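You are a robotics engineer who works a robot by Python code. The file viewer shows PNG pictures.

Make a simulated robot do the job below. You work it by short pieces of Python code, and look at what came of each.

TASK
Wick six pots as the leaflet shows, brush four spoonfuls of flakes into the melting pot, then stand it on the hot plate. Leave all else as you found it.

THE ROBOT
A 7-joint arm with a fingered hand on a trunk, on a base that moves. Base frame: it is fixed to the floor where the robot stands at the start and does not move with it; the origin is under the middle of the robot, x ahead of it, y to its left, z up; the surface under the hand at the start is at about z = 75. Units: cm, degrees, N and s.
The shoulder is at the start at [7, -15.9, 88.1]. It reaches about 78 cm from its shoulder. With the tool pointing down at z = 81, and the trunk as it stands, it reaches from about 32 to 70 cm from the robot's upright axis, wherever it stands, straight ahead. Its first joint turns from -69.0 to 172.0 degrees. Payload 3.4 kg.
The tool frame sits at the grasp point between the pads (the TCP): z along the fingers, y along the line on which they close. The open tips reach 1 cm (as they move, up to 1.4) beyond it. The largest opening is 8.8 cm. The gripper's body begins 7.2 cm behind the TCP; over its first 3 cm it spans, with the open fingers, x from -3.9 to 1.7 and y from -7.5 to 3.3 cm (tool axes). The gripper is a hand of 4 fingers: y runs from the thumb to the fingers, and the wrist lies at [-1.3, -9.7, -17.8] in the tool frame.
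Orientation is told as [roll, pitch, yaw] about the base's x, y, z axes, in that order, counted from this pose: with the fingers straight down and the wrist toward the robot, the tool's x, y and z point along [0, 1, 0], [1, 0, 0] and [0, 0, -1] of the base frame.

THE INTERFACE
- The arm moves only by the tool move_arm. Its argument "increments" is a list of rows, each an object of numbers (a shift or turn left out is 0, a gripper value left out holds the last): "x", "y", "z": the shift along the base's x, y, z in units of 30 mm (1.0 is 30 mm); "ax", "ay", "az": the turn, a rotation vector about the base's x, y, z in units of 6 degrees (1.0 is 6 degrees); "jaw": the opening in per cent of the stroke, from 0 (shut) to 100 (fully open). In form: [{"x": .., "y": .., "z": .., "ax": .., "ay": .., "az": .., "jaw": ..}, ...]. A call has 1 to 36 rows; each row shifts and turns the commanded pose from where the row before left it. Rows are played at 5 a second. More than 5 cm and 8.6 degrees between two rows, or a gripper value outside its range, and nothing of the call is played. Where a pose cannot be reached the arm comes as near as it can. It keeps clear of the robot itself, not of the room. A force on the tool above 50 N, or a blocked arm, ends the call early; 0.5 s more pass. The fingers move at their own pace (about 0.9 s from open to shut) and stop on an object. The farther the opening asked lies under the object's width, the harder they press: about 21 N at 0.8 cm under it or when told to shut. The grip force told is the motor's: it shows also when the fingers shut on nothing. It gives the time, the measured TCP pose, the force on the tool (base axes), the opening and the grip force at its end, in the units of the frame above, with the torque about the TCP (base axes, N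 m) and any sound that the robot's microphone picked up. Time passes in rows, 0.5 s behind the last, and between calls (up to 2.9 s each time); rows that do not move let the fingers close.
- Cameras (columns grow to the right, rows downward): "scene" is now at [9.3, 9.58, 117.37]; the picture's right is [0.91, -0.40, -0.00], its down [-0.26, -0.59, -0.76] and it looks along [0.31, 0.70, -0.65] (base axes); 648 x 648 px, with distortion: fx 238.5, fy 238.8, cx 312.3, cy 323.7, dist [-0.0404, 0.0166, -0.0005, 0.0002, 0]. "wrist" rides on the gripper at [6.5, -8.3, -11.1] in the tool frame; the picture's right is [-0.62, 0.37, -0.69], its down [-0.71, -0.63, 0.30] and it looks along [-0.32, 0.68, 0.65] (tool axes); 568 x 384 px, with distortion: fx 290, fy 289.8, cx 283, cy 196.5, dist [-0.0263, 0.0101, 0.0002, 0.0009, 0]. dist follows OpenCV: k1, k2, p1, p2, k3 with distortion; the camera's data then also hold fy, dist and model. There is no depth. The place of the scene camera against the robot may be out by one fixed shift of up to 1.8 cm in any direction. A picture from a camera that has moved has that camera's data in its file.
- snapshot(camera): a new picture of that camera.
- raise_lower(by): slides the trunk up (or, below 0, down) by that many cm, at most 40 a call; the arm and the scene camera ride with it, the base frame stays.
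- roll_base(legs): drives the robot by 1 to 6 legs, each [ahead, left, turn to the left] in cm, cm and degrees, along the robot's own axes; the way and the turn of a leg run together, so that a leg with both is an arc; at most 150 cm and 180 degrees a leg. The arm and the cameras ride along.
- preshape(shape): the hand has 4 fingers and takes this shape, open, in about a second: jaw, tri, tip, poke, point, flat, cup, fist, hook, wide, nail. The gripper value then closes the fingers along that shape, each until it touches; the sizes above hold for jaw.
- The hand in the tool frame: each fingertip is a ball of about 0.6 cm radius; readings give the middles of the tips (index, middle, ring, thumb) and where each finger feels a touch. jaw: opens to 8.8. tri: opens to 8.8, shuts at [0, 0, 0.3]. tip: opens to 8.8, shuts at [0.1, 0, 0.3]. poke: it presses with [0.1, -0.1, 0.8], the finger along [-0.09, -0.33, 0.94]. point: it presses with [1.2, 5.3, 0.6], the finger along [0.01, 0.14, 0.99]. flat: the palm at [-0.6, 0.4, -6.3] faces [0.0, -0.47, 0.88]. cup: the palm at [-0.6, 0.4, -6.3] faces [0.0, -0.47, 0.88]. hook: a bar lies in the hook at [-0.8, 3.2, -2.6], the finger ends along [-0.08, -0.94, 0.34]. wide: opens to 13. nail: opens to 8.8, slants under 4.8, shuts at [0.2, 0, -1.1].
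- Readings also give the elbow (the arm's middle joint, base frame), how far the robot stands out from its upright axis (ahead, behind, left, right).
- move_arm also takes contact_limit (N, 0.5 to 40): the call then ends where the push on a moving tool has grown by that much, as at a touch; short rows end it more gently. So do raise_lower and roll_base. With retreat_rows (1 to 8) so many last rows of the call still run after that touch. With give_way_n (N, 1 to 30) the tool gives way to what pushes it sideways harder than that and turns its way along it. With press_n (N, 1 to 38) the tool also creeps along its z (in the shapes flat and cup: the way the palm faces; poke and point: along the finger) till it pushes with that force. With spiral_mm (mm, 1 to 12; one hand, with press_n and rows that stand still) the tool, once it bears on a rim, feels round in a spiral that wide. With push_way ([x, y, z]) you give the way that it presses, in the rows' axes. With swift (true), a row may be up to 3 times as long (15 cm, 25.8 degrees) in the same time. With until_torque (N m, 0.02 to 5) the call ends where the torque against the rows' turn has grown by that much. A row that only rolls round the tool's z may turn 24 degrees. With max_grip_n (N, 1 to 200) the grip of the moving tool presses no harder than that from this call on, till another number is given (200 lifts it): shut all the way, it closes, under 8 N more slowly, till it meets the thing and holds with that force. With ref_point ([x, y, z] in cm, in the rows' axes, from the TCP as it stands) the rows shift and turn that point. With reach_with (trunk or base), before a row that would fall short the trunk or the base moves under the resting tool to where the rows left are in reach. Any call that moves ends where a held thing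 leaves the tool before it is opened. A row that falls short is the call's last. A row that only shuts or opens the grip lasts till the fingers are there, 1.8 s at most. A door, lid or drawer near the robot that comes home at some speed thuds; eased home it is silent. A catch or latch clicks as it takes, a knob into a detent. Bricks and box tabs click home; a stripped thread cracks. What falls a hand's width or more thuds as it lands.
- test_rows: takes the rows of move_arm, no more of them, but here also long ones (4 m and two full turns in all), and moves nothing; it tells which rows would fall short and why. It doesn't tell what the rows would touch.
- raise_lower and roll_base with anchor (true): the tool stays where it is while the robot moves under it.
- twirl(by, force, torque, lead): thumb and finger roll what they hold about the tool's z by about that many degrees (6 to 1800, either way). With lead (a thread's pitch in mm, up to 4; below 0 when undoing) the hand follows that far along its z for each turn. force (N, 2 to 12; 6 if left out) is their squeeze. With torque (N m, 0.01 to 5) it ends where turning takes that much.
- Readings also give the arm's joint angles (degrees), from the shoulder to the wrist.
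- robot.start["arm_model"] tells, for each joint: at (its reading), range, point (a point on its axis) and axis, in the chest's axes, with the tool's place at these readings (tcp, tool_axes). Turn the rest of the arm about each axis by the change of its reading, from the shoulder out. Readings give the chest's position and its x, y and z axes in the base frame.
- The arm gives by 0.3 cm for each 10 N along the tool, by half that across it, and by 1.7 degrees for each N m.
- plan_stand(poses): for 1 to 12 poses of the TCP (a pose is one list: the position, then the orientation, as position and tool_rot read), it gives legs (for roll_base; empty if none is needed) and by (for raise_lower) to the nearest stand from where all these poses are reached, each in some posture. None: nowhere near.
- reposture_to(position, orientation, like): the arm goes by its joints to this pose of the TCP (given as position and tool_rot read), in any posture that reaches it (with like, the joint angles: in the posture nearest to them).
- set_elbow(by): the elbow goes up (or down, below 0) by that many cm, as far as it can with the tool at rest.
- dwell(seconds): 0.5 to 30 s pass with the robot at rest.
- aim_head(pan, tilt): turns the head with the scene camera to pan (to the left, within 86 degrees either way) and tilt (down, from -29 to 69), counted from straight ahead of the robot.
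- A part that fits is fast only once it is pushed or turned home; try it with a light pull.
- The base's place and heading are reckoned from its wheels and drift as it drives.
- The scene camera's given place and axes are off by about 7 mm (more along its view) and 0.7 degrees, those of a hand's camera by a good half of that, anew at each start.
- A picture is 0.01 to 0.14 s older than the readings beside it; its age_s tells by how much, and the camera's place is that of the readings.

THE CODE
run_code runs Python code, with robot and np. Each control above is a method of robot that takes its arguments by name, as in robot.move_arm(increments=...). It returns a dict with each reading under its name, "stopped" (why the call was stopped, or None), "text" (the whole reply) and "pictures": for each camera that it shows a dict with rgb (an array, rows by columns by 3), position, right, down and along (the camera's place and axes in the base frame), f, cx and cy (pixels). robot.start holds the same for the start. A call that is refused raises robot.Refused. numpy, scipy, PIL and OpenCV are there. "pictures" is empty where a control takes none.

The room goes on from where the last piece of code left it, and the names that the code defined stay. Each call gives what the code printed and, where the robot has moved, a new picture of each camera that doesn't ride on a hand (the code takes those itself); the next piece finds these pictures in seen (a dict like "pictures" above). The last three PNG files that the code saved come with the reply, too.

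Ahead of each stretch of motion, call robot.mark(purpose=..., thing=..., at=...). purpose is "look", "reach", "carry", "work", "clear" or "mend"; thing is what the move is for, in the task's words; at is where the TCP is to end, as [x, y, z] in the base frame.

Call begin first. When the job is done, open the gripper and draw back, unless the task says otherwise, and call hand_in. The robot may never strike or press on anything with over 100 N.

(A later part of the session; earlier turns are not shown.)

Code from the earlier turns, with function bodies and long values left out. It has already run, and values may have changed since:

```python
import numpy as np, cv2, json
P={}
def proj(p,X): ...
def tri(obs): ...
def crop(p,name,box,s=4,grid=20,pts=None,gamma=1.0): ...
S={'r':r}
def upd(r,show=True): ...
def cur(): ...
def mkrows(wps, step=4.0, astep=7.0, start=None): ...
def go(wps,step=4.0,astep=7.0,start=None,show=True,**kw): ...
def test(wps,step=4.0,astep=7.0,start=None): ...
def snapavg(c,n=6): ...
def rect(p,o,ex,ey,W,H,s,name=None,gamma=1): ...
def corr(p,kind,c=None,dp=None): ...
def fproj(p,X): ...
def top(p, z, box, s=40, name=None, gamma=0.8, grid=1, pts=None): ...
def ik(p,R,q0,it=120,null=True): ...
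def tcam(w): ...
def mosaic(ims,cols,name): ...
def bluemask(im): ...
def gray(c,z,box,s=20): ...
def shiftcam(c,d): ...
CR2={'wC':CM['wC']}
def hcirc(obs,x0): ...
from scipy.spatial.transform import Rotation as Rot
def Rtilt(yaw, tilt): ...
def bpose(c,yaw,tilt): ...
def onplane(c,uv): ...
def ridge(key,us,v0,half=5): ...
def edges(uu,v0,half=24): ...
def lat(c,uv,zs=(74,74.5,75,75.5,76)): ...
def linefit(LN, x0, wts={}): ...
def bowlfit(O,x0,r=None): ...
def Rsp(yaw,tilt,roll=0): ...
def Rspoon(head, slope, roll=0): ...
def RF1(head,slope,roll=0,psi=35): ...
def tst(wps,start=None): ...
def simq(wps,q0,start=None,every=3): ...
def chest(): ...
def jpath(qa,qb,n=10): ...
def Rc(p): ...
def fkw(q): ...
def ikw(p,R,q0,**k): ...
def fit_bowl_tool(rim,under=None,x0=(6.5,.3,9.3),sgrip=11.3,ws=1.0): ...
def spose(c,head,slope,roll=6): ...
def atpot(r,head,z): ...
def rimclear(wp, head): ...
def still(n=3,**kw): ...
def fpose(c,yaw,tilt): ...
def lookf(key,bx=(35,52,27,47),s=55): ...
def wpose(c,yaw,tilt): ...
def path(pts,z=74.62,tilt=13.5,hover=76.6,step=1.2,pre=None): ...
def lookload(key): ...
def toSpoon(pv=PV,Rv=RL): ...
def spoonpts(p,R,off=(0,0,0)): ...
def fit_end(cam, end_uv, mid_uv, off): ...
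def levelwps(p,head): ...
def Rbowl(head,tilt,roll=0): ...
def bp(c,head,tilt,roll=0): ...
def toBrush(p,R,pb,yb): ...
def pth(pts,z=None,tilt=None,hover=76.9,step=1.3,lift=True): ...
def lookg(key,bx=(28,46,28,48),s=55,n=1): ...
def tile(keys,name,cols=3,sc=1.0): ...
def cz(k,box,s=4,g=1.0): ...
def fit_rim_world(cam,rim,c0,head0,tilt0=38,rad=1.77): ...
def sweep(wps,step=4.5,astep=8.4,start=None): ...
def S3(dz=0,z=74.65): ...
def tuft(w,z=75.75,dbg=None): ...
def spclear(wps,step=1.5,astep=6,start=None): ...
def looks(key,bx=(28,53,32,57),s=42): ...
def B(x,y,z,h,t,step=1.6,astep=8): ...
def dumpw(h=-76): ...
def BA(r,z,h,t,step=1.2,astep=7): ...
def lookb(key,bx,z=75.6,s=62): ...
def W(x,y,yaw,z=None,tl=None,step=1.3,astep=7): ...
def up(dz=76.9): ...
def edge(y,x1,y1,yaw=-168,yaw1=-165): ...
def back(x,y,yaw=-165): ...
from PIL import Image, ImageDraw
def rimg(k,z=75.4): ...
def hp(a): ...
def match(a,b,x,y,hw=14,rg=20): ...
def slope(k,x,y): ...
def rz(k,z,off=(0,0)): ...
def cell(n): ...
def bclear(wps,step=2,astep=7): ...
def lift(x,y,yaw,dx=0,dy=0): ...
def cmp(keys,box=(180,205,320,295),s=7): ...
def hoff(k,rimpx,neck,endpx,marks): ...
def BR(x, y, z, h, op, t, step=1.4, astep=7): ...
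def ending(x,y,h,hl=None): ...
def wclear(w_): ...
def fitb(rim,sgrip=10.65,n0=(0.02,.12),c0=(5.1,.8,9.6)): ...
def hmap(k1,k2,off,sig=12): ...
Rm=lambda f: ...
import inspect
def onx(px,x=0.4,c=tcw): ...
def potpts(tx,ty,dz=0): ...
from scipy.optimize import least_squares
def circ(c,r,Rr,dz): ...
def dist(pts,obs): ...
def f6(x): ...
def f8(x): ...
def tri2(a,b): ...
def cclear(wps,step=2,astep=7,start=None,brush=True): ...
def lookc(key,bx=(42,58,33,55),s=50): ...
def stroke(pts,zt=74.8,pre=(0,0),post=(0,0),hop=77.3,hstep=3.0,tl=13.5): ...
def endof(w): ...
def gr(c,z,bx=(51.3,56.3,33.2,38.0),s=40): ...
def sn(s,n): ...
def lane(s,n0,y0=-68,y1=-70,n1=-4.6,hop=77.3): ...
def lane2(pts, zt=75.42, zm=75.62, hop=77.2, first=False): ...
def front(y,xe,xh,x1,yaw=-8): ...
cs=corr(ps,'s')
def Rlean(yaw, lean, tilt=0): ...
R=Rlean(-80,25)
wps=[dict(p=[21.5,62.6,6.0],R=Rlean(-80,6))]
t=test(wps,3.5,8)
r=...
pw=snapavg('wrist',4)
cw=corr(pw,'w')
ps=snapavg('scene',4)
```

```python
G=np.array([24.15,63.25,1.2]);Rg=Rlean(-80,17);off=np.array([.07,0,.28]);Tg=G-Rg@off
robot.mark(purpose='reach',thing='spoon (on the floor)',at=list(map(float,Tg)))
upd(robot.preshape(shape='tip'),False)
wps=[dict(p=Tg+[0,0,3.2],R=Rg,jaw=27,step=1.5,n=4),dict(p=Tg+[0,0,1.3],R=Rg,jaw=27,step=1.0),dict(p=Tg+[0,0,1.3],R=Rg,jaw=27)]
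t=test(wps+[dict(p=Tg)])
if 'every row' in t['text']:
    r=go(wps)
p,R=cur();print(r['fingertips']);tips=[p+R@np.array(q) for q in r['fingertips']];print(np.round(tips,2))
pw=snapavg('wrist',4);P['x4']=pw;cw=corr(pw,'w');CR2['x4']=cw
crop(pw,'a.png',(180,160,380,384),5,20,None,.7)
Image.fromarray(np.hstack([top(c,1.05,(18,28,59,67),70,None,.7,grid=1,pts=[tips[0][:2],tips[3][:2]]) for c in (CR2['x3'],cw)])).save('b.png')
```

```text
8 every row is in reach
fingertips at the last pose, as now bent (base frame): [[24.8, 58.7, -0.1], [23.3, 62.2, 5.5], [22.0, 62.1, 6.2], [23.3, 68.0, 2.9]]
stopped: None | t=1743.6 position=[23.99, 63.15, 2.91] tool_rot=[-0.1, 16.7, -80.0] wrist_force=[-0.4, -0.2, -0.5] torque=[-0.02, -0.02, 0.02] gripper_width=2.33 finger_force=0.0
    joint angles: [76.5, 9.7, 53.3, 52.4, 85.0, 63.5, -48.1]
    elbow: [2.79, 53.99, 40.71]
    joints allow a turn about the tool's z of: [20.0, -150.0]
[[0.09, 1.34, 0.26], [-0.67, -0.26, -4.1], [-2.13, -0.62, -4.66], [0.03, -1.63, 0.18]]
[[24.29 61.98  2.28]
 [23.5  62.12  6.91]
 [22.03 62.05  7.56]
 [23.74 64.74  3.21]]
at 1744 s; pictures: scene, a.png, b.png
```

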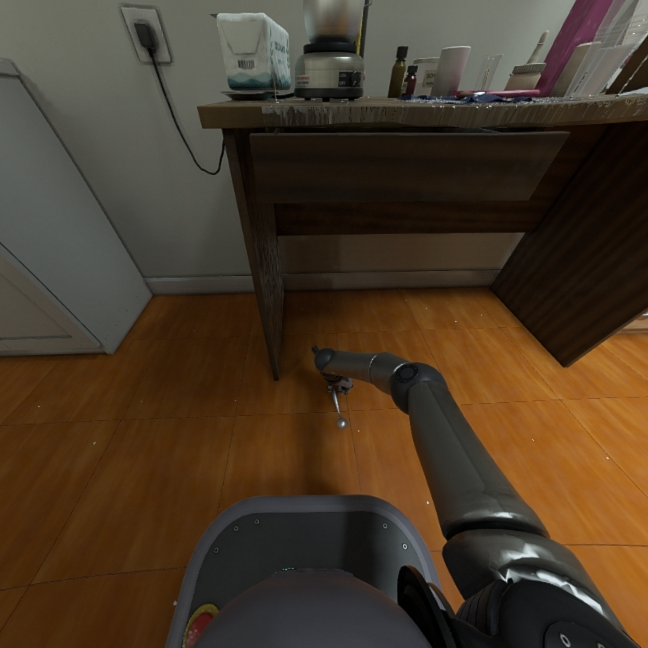

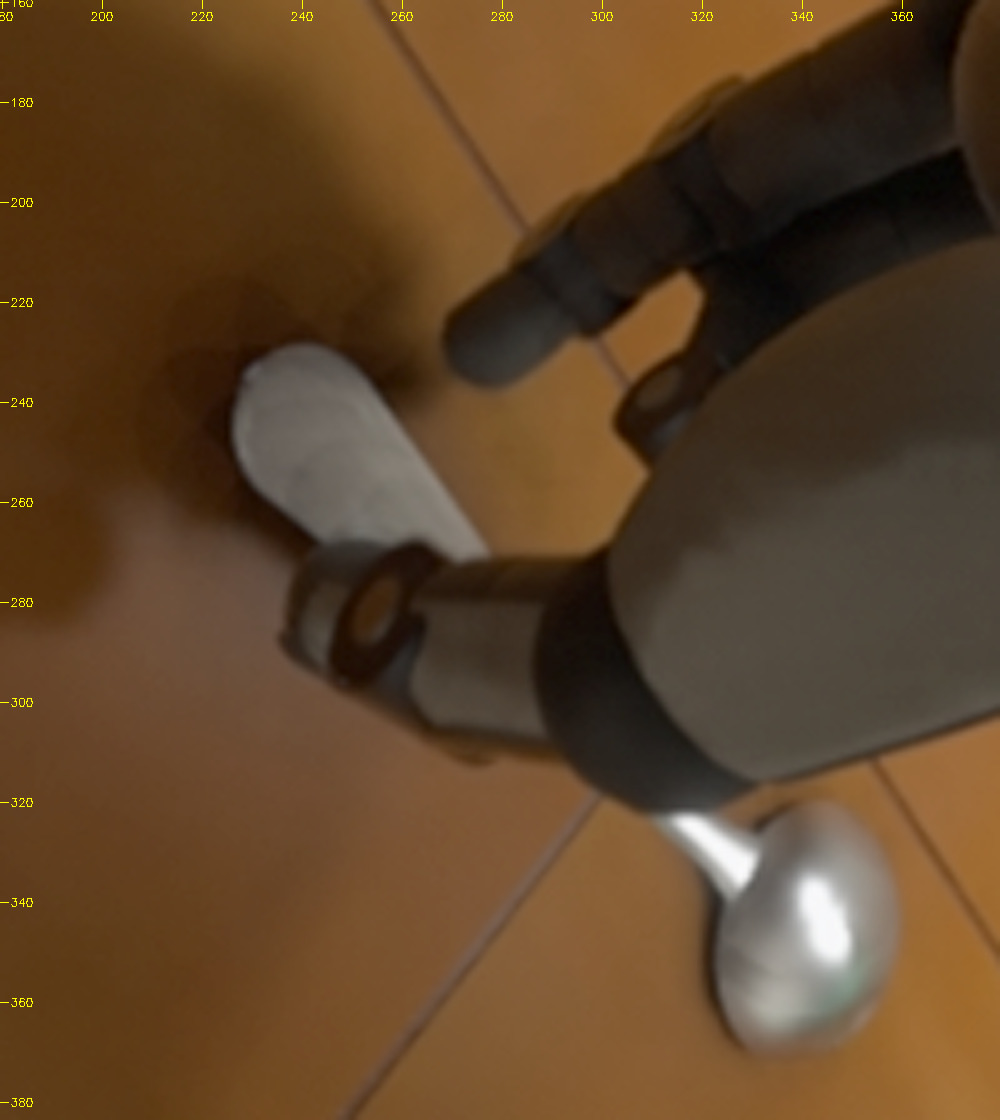

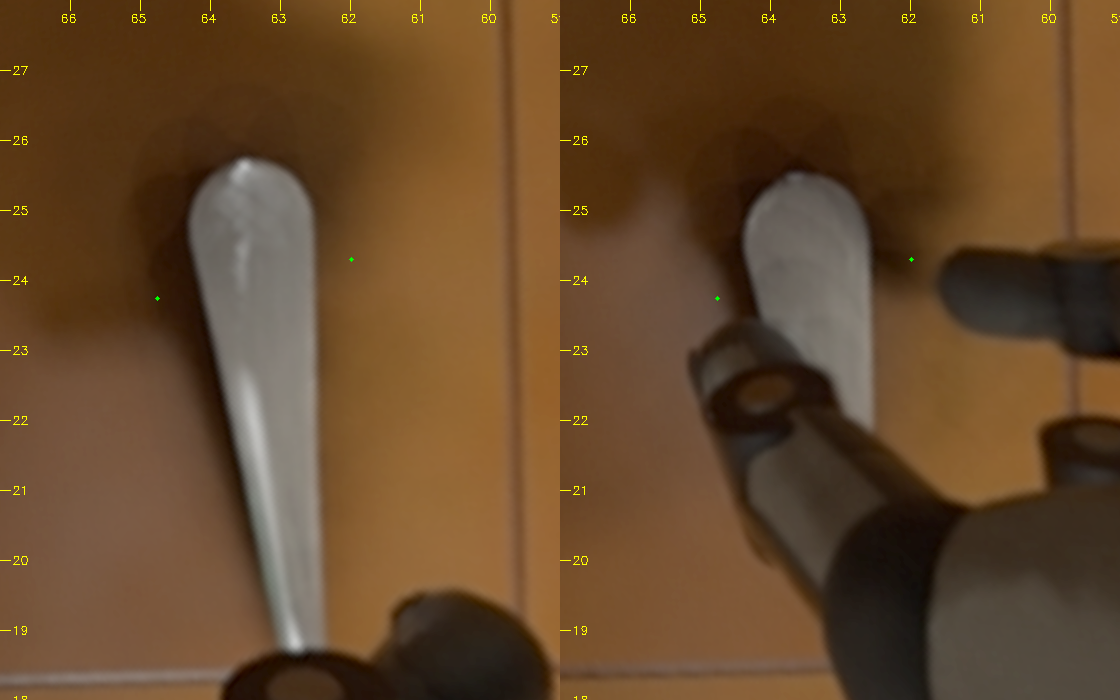

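```python
p,R=cur()
r=go([dict(p=p+[0.0,.03,-1.0],R=Rg,step=.5),dict(p=p+[0.0,.03,-1.52],step=.26)],contact_limit=2.5)
p,R=cur();print(np.round([p+R@np.array(q) for q in r['fingertips']],2)[[0,3]])
pw=snapavg('wrist',3);P['x5']=pw;cw=corr(pw,'w');CR2['x5']=cw
crop(pw,'a.png',(180,160,400,384),5,20,None,.6)
```

```text
stopped: stopped in row 5: the force on the tool changed by as much as was asked; the commanded pose now lies on the row's line, as far along as the tool got | t=1749.1 position=[23.96, 63.18, 1.68] tool_rot=[0.0, 17.3, -80.0] wrist_force=[-0.4, 0.1, 0.8] torque=[0.01, 0.01, -0.02] gripper_width=2.24 finger_force=0.0
    touch: [[0.17, 1.91, 0.98], -, -, -]
    joint angles: [74.0, 8.4, 53.5, 48.6, 85.2, 62.1, -49.6]
    elbow: [2.6, 54.37, 39.52]
    joints allow a turn about the tool's z of: [20.0, -150.0]
    stopped in row 5: the force on the tool changed by as much as was asked; the commanded pose now lies on the row's line, as far along as the tool got
[[24.18 61.63  0.82]
 [23.63 65.01  1.95]]
at 1750 s; pictures: scene, a.png
```

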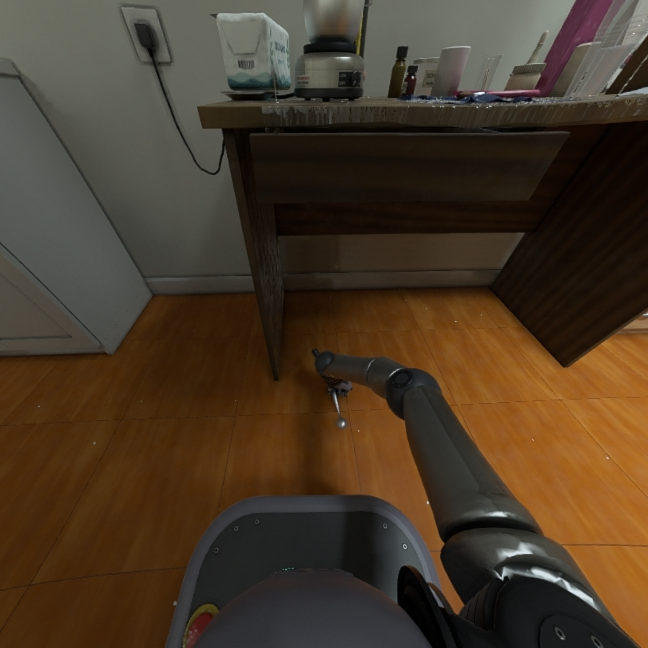

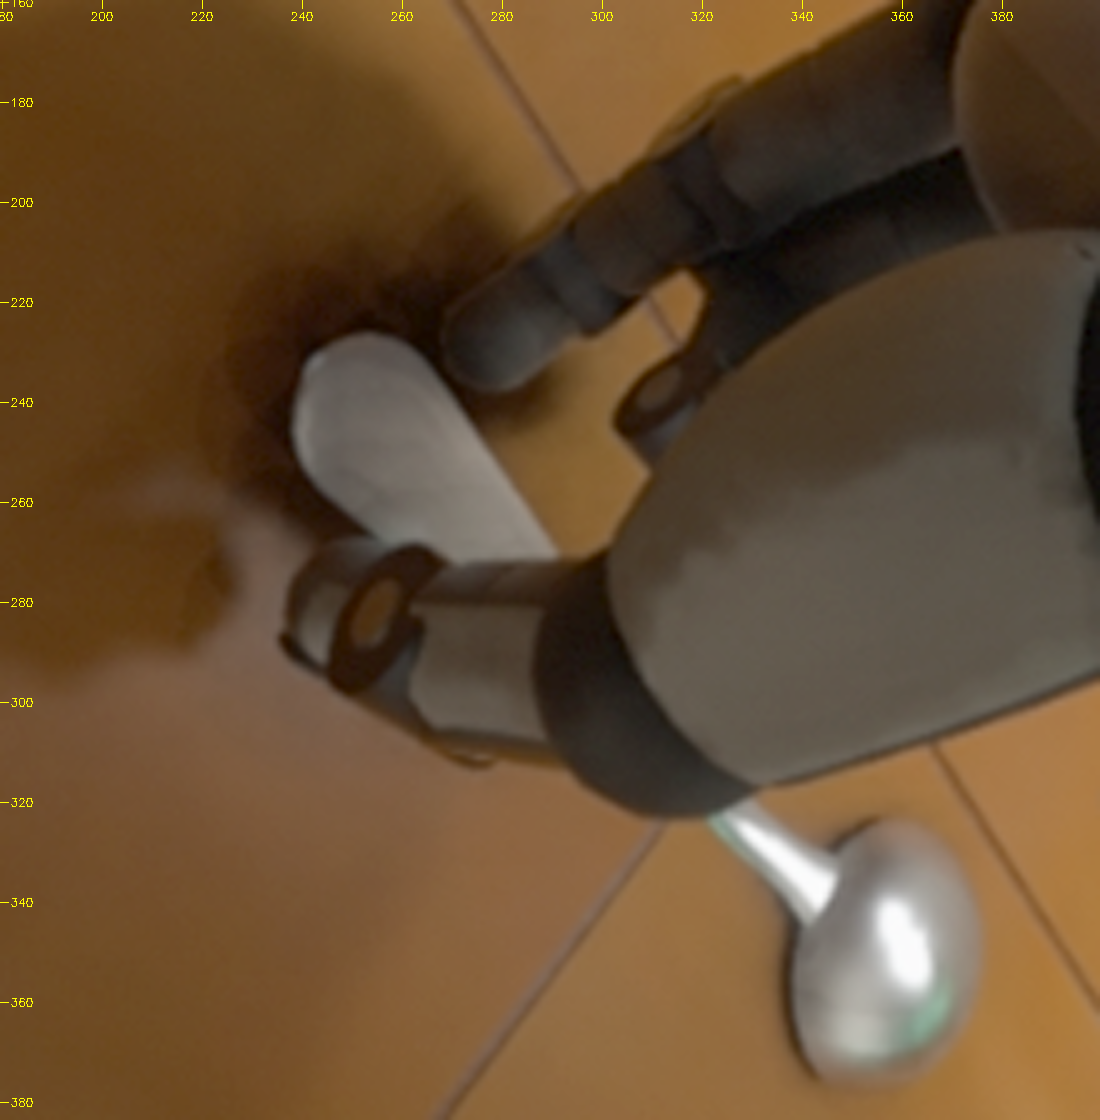

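```python
r=upd(robot.move_arm(increments=[dict(z=-.1/3,jaw=19),dict(jaw=0),{}],max_grip_n=6))
print(r['fingertips'])
pw=snapavg('wrist',3);P['x6']=pw;cw=corr(pw,'w');CR2['x6']=cw
crop(pw,'a.png',(180,160,400,384),5,20,None,.6)
ps=snapavg('scene',4);crop(ps,'c.png',(310,370,380,440),12,10,None,.7)
```

```text
stopped: None | t=1750.9 position=[24.04, 63.15, 1.44] tool_rot=[0.0, 17.4, -80.0] wrist_force=[-0.5, -0.2, 0.2] torque=[0.0, -0.01, 0.01] gripper_width=1.07 finger_force=6.0
    mean force: [-0.2, 0.23, 0.32]
    touch: [[0.16, 0.04, 0.06], -, -, [0.09, -0.05, 0.16]]
    joint angles: [73.9, 8.3, 53.5, 48.3, 85.2, 62.0, -49.7]
    elbow: [2.81, 54.38, 39.31]
    joints allow a turn about the tool's z of: [20.0, -140.0]
[[0.05, 0.45, 0.14], [-0.79, -0.35, -4.7], [-2.14, -0.46, -5.35], [0.06, -0.58, 0.1]]
at 1751 s; pictures: scene, a.png, c.png
```

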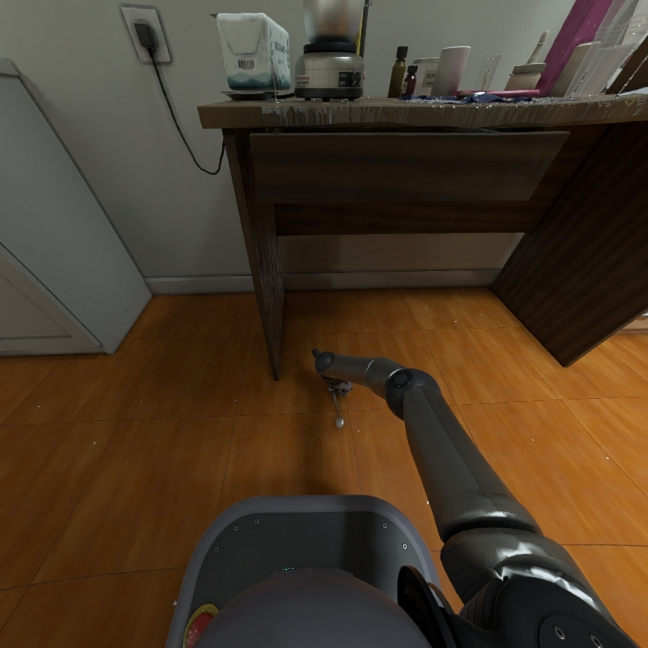

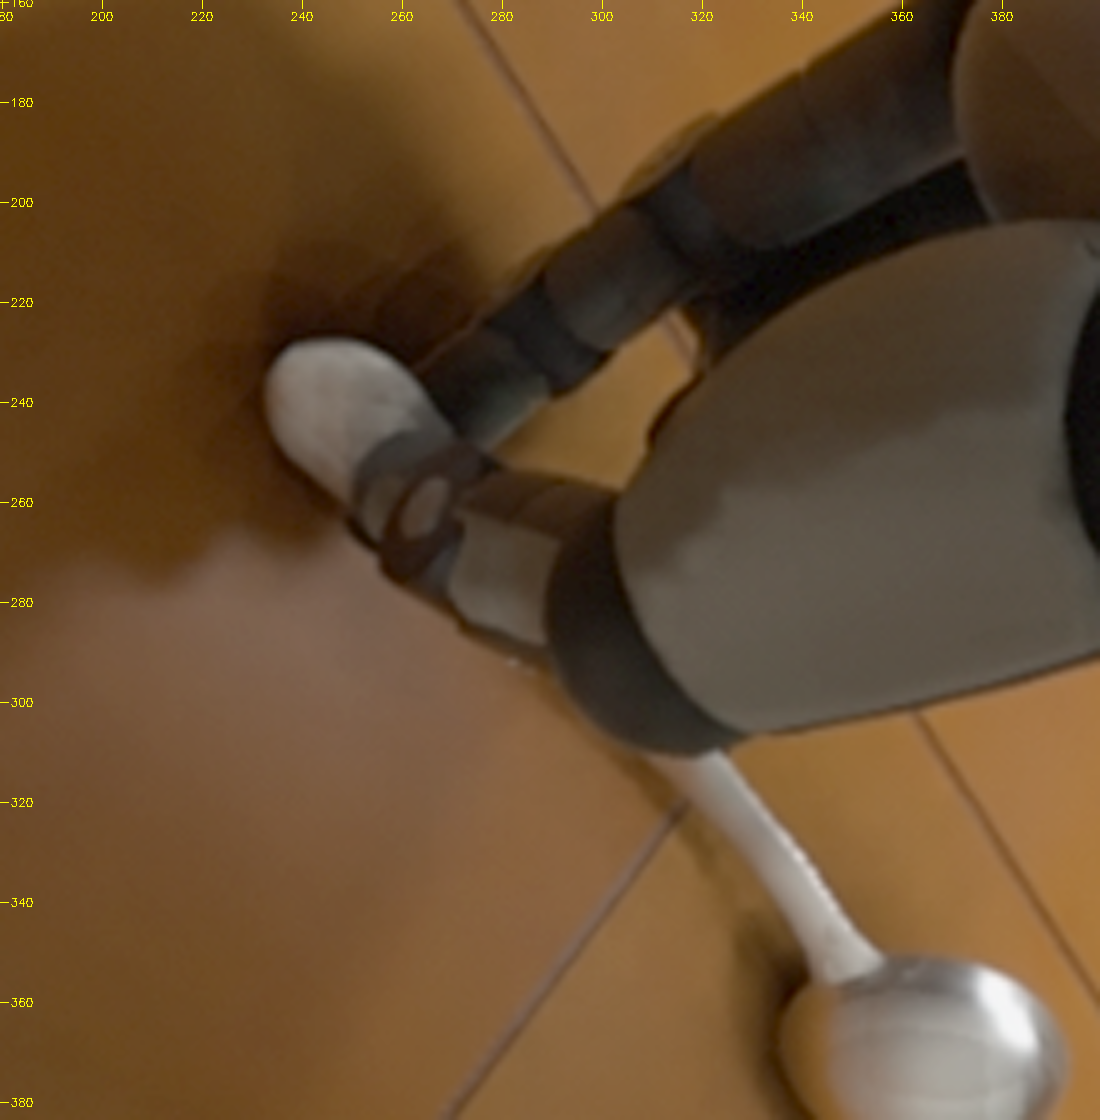

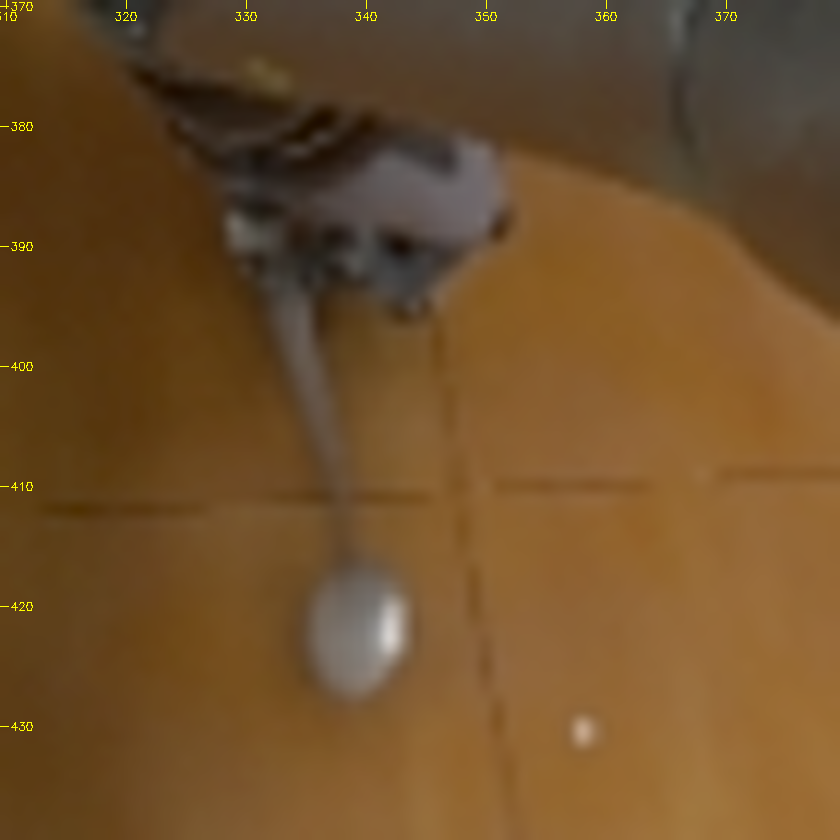

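```python
def toolside(w,y=0.0,bx=(-14,4,-4,5),s=70,name='a.png',g=.6):
    c=tcam(w);x0,x1,z0,z1=bx
    im=rect(c,[x0,y,z0],[1,0,0],[0,0,1],x1-x0,z1-z0,s,None,g).copy()
    for x in range(int(np.ceil(x0)),int(x1)): X=int((x-x0)*s);cv2.line(im,(X,0),(X,10),(255,255,0),1);cv2.putText(im,str(x),(X-6,24),0,.45,(255,255,0),1)
    for z in range(int(np.ceil(z0)),int(z1)): Y=int((z-z0)*s);cv2.line(im,(0,Y),(10,Y),(255,255,0),1);cv2.putText(im,str(z),(12,Y+4),0,.45,(255,255,0),1)
    cv2.circle(im,(int((.1-x0)*s),int((.13-z0)*s)),4,(0,255,0),-1)
    if name: Image.fromarray(im).save(name)
    return im
im=toolside(P['x6'])
```

```text
at 1751 s; pictures: a.png
```

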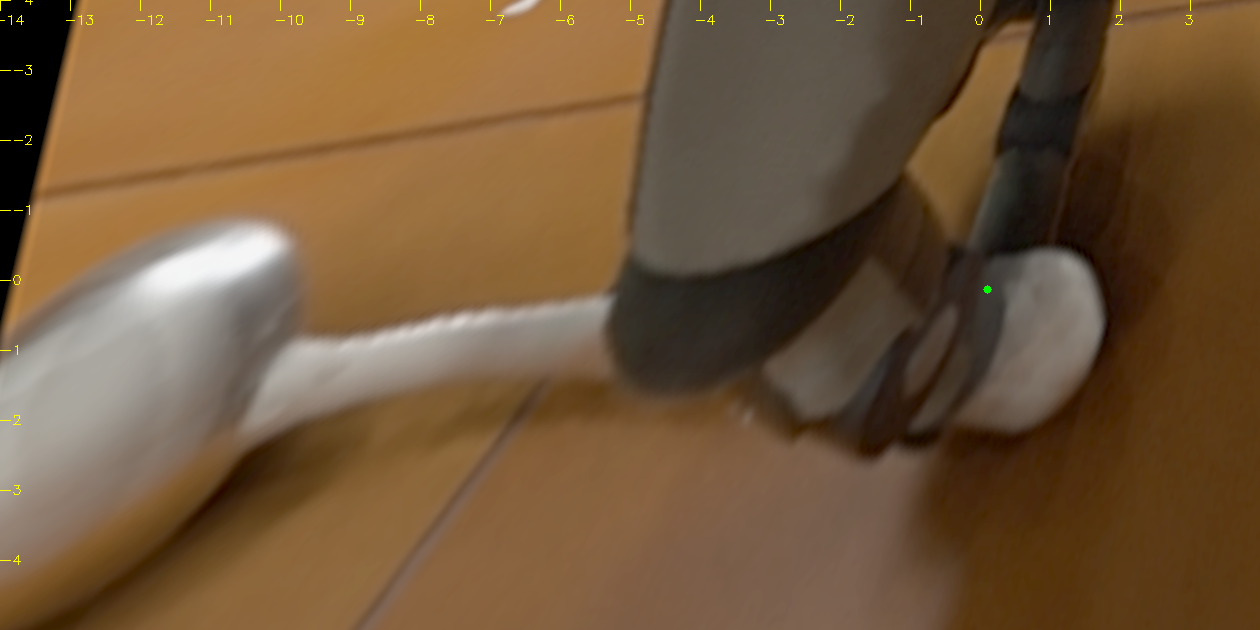

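```python
import inspect
print(S['r']['text'])
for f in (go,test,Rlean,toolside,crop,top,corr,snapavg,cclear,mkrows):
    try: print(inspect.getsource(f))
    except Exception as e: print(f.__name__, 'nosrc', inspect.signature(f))
pw=snapavg('wrist',4)
crop(pw,'w.png',(0,0,568,384),2)
```

```text
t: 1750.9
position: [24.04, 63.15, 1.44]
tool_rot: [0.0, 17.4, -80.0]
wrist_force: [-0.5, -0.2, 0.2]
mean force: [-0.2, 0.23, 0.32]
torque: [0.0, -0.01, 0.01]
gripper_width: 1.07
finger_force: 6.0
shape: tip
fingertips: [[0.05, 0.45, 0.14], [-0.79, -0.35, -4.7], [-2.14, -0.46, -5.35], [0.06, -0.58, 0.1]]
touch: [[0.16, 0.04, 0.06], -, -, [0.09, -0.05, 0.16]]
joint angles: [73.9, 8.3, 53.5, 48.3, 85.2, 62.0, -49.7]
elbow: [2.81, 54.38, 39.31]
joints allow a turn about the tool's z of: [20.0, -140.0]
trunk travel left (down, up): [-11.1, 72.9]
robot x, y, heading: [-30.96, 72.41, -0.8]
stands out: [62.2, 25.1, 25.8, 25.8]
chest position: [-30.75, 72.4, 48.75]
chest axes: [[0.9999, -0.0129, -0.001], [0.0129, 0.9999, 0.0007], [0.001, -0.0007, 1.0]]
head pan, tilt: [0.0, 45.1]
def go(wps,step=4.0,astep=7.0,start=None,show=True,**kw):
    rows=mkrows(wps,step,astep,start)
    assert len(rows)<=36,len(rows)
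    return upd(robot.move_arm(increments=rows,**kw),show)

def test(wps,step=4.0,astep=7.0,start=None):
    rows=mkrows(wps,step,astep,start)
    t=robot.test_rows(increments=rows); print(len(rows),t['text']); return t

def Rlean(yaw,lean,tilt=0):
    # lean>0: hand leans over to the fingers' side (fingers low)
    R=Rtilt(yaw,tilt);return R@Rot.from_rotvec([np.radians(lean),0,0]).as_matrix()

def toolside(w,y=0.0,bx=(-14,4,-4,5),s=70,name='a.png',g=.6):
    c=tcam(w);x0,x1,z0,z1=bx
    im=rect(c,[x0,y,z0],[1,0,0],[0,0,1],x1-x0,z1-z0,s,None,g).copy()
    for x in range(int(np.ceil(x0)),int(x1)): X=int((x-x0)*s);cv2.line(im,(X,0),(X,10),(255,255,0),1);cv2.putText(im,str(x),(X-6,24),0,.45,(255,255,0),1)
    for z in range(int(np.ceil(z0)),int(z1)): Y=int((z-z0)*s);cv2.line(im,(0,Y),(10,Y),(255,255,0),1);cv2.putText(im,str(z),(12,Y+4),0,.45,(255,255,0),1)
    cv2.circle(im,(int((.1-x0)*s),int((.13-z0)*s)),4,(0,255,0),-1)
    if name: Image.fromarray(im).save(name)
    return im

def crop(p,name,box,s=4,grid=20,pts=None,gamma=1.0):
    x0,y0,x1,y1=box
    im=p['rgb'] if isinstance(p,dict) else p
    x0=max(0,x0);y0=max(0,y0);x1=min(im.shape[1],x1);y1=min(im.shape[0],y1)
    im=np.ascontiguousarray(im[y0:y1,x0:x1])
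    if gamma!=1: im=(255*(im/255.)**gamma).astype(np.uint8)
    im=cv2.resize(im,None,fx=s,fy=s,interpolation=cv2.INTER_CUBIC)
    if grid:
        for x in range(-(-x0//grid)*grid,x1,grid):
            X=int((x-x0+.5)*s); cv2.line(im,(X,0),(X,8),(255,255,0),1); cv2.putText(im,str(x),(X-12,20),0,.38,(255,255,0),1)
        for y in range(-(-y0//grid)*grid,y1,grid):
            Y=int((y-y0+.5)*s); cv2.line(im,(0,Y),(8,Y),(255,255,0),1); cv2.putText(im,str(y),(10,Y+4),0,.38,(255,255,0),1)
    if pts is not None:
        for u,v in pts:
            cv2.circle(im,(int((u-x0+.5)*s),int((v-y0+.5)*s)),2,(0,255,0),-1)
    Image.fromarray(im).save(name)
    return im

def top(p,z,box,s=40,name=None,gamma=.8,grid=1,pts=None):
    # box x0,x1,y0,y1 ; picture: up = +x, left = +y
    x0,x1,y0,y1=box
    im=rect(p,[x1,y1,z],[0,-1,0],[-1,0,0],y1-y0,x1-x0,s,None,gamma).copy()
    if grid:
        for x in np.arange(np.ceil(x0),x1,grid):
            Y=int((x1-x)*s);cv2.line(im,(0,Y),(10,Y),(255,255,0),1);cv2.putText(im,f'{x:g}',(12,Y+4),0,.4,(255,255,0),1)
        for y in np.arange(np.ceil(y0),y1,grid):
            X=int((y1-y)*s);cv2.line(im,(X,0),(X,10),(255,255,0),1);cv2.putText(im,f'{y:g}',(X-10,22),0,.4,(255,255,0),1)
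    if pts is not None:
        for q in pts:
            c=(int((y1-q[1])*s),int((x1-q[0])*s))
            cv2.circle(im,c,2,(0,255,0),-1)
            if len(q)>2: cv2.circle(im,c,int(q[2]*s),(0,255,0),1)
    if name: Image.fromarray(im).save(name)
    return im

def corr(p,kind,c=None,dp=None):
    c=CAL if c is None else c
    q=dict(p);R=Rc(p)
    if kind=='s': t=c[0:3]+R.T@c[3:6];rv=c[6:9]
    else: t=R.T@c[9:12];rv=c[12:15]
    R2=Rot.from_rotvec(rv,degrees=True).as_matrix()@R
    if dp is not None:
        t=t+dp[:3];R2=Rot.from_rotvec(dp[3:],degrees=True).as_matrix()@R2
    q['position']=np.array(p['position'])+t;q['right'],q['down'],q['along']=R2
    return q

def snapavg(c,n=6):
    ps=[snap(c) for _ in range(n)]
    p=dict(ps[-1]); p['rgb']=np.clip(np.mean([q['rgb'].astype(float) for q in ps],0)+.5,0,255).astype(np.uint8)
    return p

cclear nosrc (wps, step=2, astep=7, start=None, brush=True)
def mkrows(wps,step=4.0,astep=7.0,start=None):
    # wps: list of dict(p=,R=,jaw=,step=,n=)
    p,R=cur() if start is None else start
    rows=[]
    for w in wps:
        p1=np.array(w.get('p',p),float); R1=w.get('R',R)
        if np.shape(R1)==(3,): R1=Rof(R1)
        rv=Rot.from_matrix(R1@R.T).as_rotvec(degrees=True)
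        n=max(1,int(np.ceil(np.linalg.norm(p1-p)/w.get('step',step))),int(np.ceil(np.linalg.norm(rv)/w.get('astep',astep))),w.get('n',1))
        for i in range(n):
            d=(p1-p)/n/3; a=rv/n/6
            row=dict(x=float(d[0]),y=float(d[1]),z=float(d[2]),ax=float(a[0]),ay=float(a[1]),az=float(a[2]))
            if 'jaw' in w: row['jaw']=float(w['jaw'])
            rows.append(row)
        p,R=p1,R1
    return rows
at 1751 s; pictures: w.png
```

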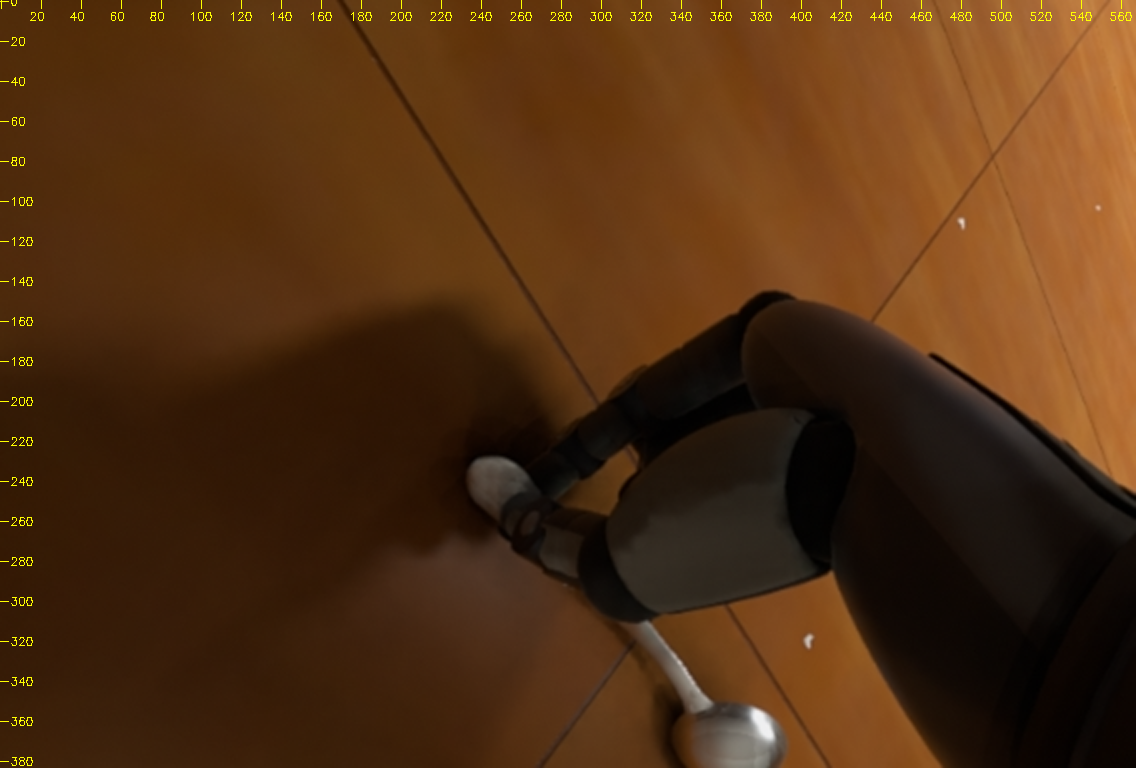

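```python
robot.mark(purpose='mend',thing='spoon',at=[24.0,63.15,4.5])
r=upd(robot.move_arm(increments=[{'jaw':0},{'jaw':0},{'jaw':0},{'z':0.1,'jaw':0},{'z':0.15},{'z':0.2},{'z':0.25},{'z':0.3}],max_grip_n=16),True)
pw=snapavg('wrist',4)
crop(pw,'w.png',(160,120,480,384),3,gamma=.6)
toolside(pw)
```

```text
stopped: None | t=1752.9 position=[23.96, 63.19, 4.47] tool_rot=[0.1, 17.4, -80.0] wrist_force=[0.3, -0.5, -0.1] torque=[0.02, -0.02, -0.04] gripper_width=0.68 finger_force=16.1
    touch: [[0.19, 0.0, 0.13], -, -, [0.13, -0.05, 0.05]]
    joint angles: [79.2, 11.6, 53.5, 57.0, 85.0, 64.3, -46.7]
    elbow: [3.04, 52.69, 41.61]
    joints allow a turn about the tool's z of: [20.0, -160.0]
at 1753 s; pictures: scene, w.png, a.png
```

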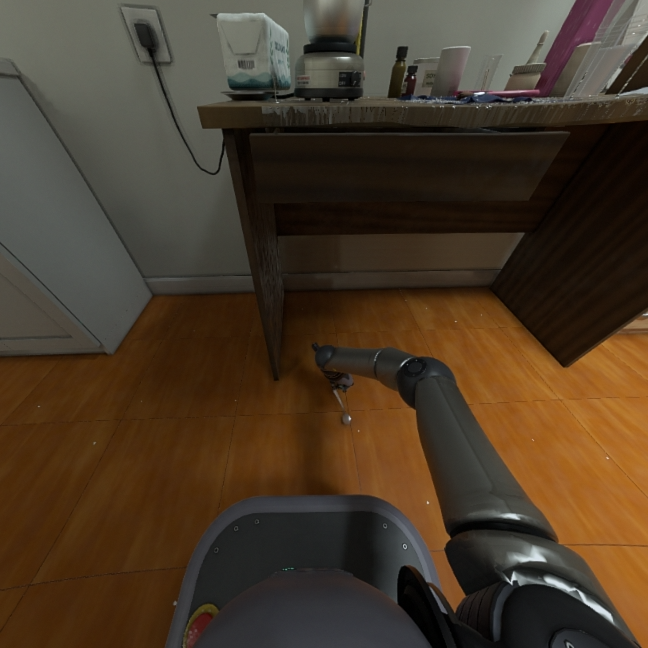

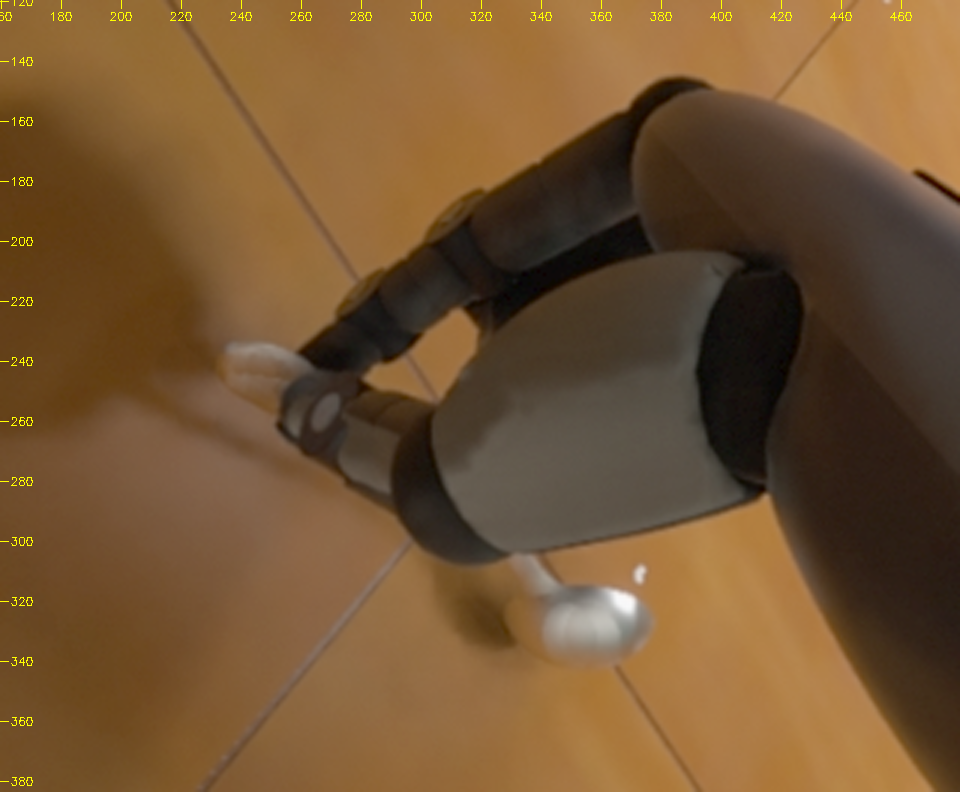

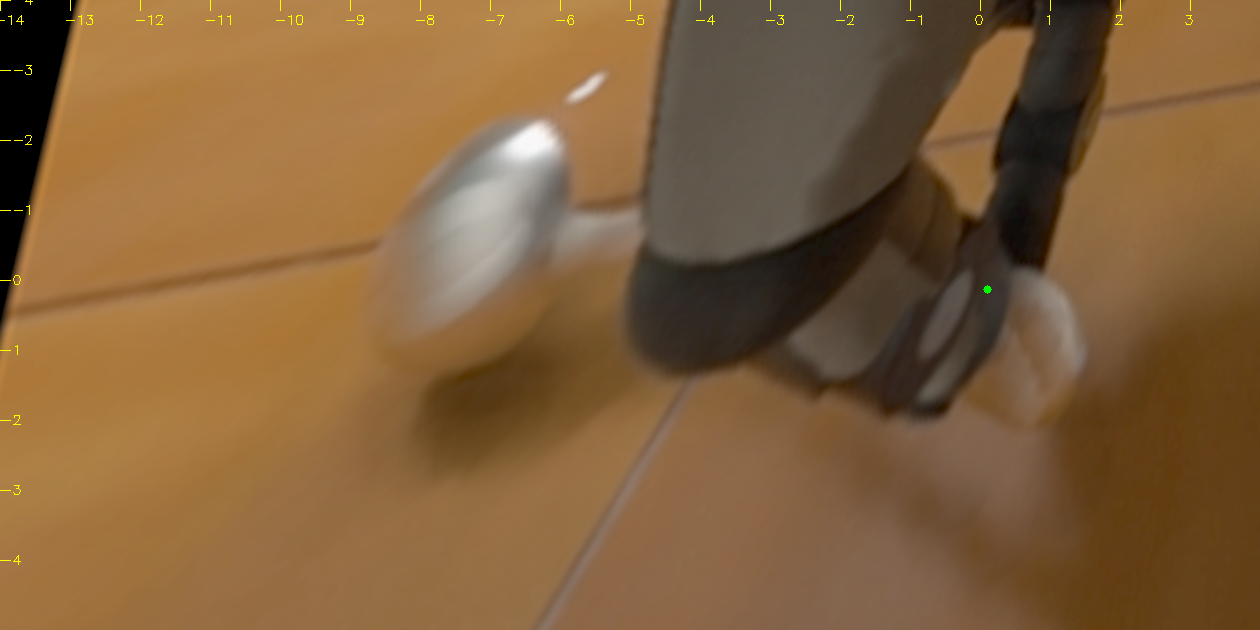

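```python
ps=snapavg('scene',6)
crop(ps,'s.png',(300,330,400,440),9,grid=10,gamma=.7)
print(S['r']['fingertips'])
```

```text
[[0.19, 0.37, 0.21], [-0.72, -0.24, -4.94], [-2.06, -0.46, -5.37], [-0.06, -0.42, -0.03]]
at 1753 s; pictures: s.png
```

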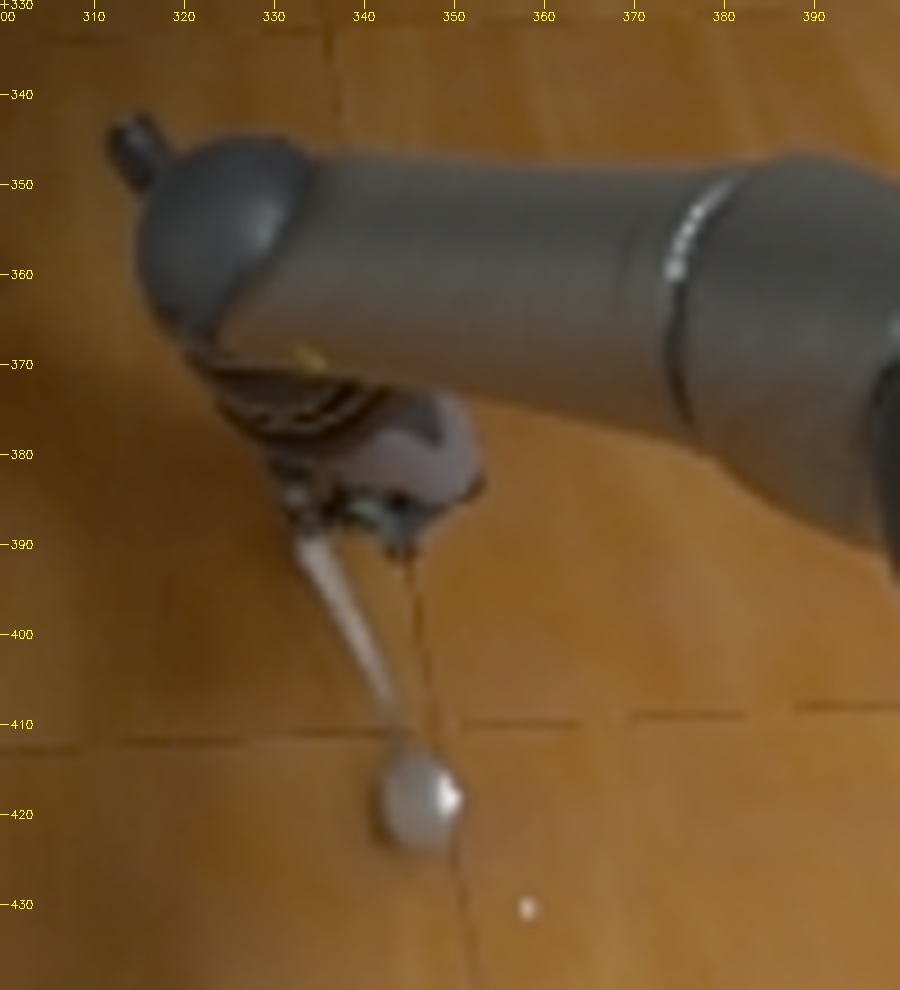

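```python
cs,cw=corr(ps,'s'),corr(pw,'w')
p,R=cur()
for nm,a,b in (('bowl',(346.3,418.6),(352.5,328.5)),('flake',(358.2,430.4),(373,311))):
    X,res=tri([(cs,*a),(cw,*b)]);print(nm,X.round(2),res,'tool',(R.T@(X-p)).round(2))
print(proj(cs,p), proj(cw,p))
crop(pw,'w.png',(210,210,400,370),6,gamma=.6,grid=10)
```

```text
bowl [14.25 60.2   2.41] [array([ 0., -0.]), array([-0.1,  0.2])] tool [-10.09   1.82   1.57]
flake [11.32 56.48  0.25] [array([ 0.3, -0.2]), array([-0.7,  1.1])] tool [-13.62   5.47   2.69]
[[334.68 387.96]] [[265.63 251.23]]
at 1753 s; pictures: w.png
```

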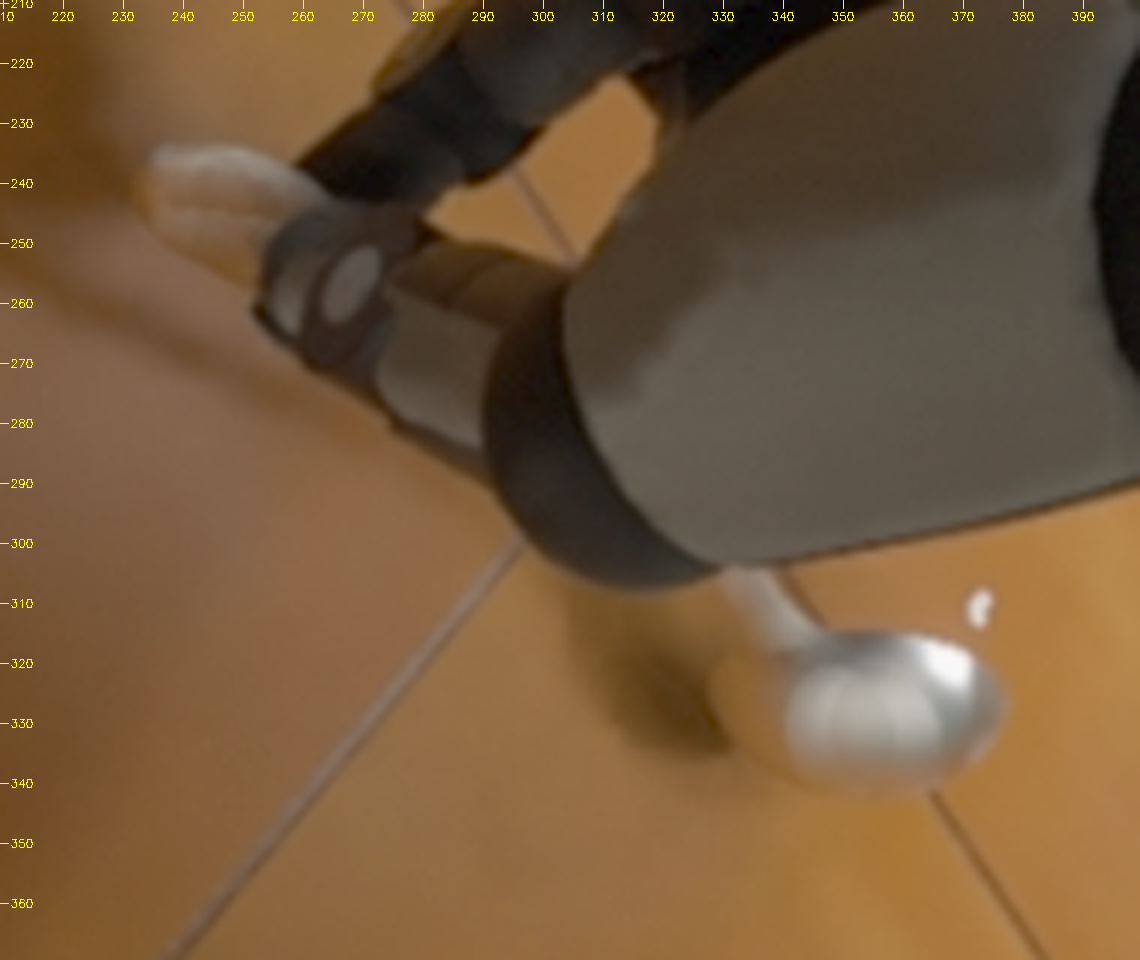

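```python
import re
hits=[]
n=1
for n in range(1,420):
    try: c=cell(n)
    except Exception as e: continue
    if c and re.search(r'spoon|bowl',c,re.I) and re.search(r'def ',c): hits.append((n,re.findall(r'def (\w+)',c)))
print(hits)
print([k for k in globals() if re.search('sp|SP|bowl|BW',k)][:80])
```

```text
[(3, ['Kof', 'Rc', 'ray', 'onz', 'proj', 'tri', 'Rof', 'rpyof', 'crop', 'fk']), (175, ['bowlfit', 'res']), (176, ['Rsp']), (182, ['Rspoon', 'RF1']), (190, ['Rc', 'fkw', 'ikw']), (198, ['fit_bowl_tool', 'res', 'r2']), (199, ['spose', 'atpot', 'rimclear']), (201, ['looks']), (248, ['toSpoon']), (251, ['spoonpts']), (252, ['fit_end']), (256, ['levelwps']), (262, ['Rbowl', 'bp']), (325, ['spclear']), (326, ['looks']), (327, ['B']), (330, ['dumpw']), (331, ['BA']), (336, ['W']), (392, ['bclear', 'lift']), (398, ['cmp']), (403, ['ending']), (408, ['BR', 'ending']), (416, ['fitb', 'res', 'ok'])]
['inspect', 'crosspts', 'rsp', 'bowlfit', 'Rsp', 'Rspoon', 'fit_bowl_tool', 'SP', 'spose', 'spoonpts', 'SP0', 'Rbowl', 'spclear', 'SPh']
at 1753 s; pictures: none, as the robot has not moved
```

```python
def cappts(c,n,h=.85,r=1.77):
    n=n/np.linalg.norm(n);e1=np.cross(n,[1,0,0]);e1/=np.linalg.norm(e1);e2=np.cross(n,e1)
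    Rb=(r*r+h*h)/2/h;cc=c+n*(Rb-h);out=[]
    t=np.linspace(0,2*np.pi,72,endpoint=False);am=np.arcsin(r/Rb)
    for a in np.linspace(0,am,10): out.append(cc-n*Rb*np.cos(a)+Rb*np.sin(a)*(np.outer(np.cos(t),e1)+np.outer(np.sin(t),e2)))
    return np.vstack(out)
def caphull(cam,p,R,c,n,h=.85):
    return cv2.convexHull(fproj(cam,p+cappts(c,n,h)@R.T).astype(np.float32))
def capfit(obs,x0,h=.85):
    # obs: (cam,p,R,pts,weight); x: centre(3), roll from +y to +z, pitch toward +x
    def nn(x): return np.array([np.sin(x[4]),np.cos(x[4])*np.cos(x[3]),np.cos(x[4])*np.sin(x[3])])
    def res(x):
        o=[]
        for cam,p,R,pts,w in obs:
            H=caphull(cam,p,R,x[:3],nn(x),h);o+=[w*cv2.pointPolygonTest(H,(float(a),float(b)),True) for a,b in pts]
        return o
    f=least_squares(res,x0,diff_step=1e-3,x_scale=[1,1,1,.3,.3]);return f.x[:3],nn(f.x),np.degrees(f.x[3:]),np.std(f.fun)
ow=[(348,315.5),(356,314.7),(366,316),(373,319.5),(377.5,326),(375,333),(368,339),(358,341.8),(348,341),(340,338),(332,333),(327.5,326),(330,320),(336,317.5)]
os_=[(346,413.2),(349.3,415),(350.8,419),(349.8,422.7),(347,424),(343.5,422.3),(341.9,418.5),(342.7,414.8)]
for r0 in (.2,.6,1.2):
    c,n,a,s=capfit([(cw,p,R,ow,1),(cs,p,R,os_,2)],[-10.1,1.9,1.7,r0,.2]);print(c.round(2),n.round(2),a.round(0),round(s,2))
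crop(pw,'w.png',(310,290,400,360),10,gamma=.6,grid=10,pts=caphull(cw,p,R,c,n).reshape(-1,2))
```

```text
[-10.04   1.91   1.58] [0.16 0.96 0.23] [14.  9.] 0.64
[-10.04   1.91   1.58] [0.16 0.96 0.23] [14.  9.] 0.64
[-10.04   1.91   1.58] [0.16 0.96 0.23] [14.  9.] 0.64
at 1753 s; pictures: w.png
```

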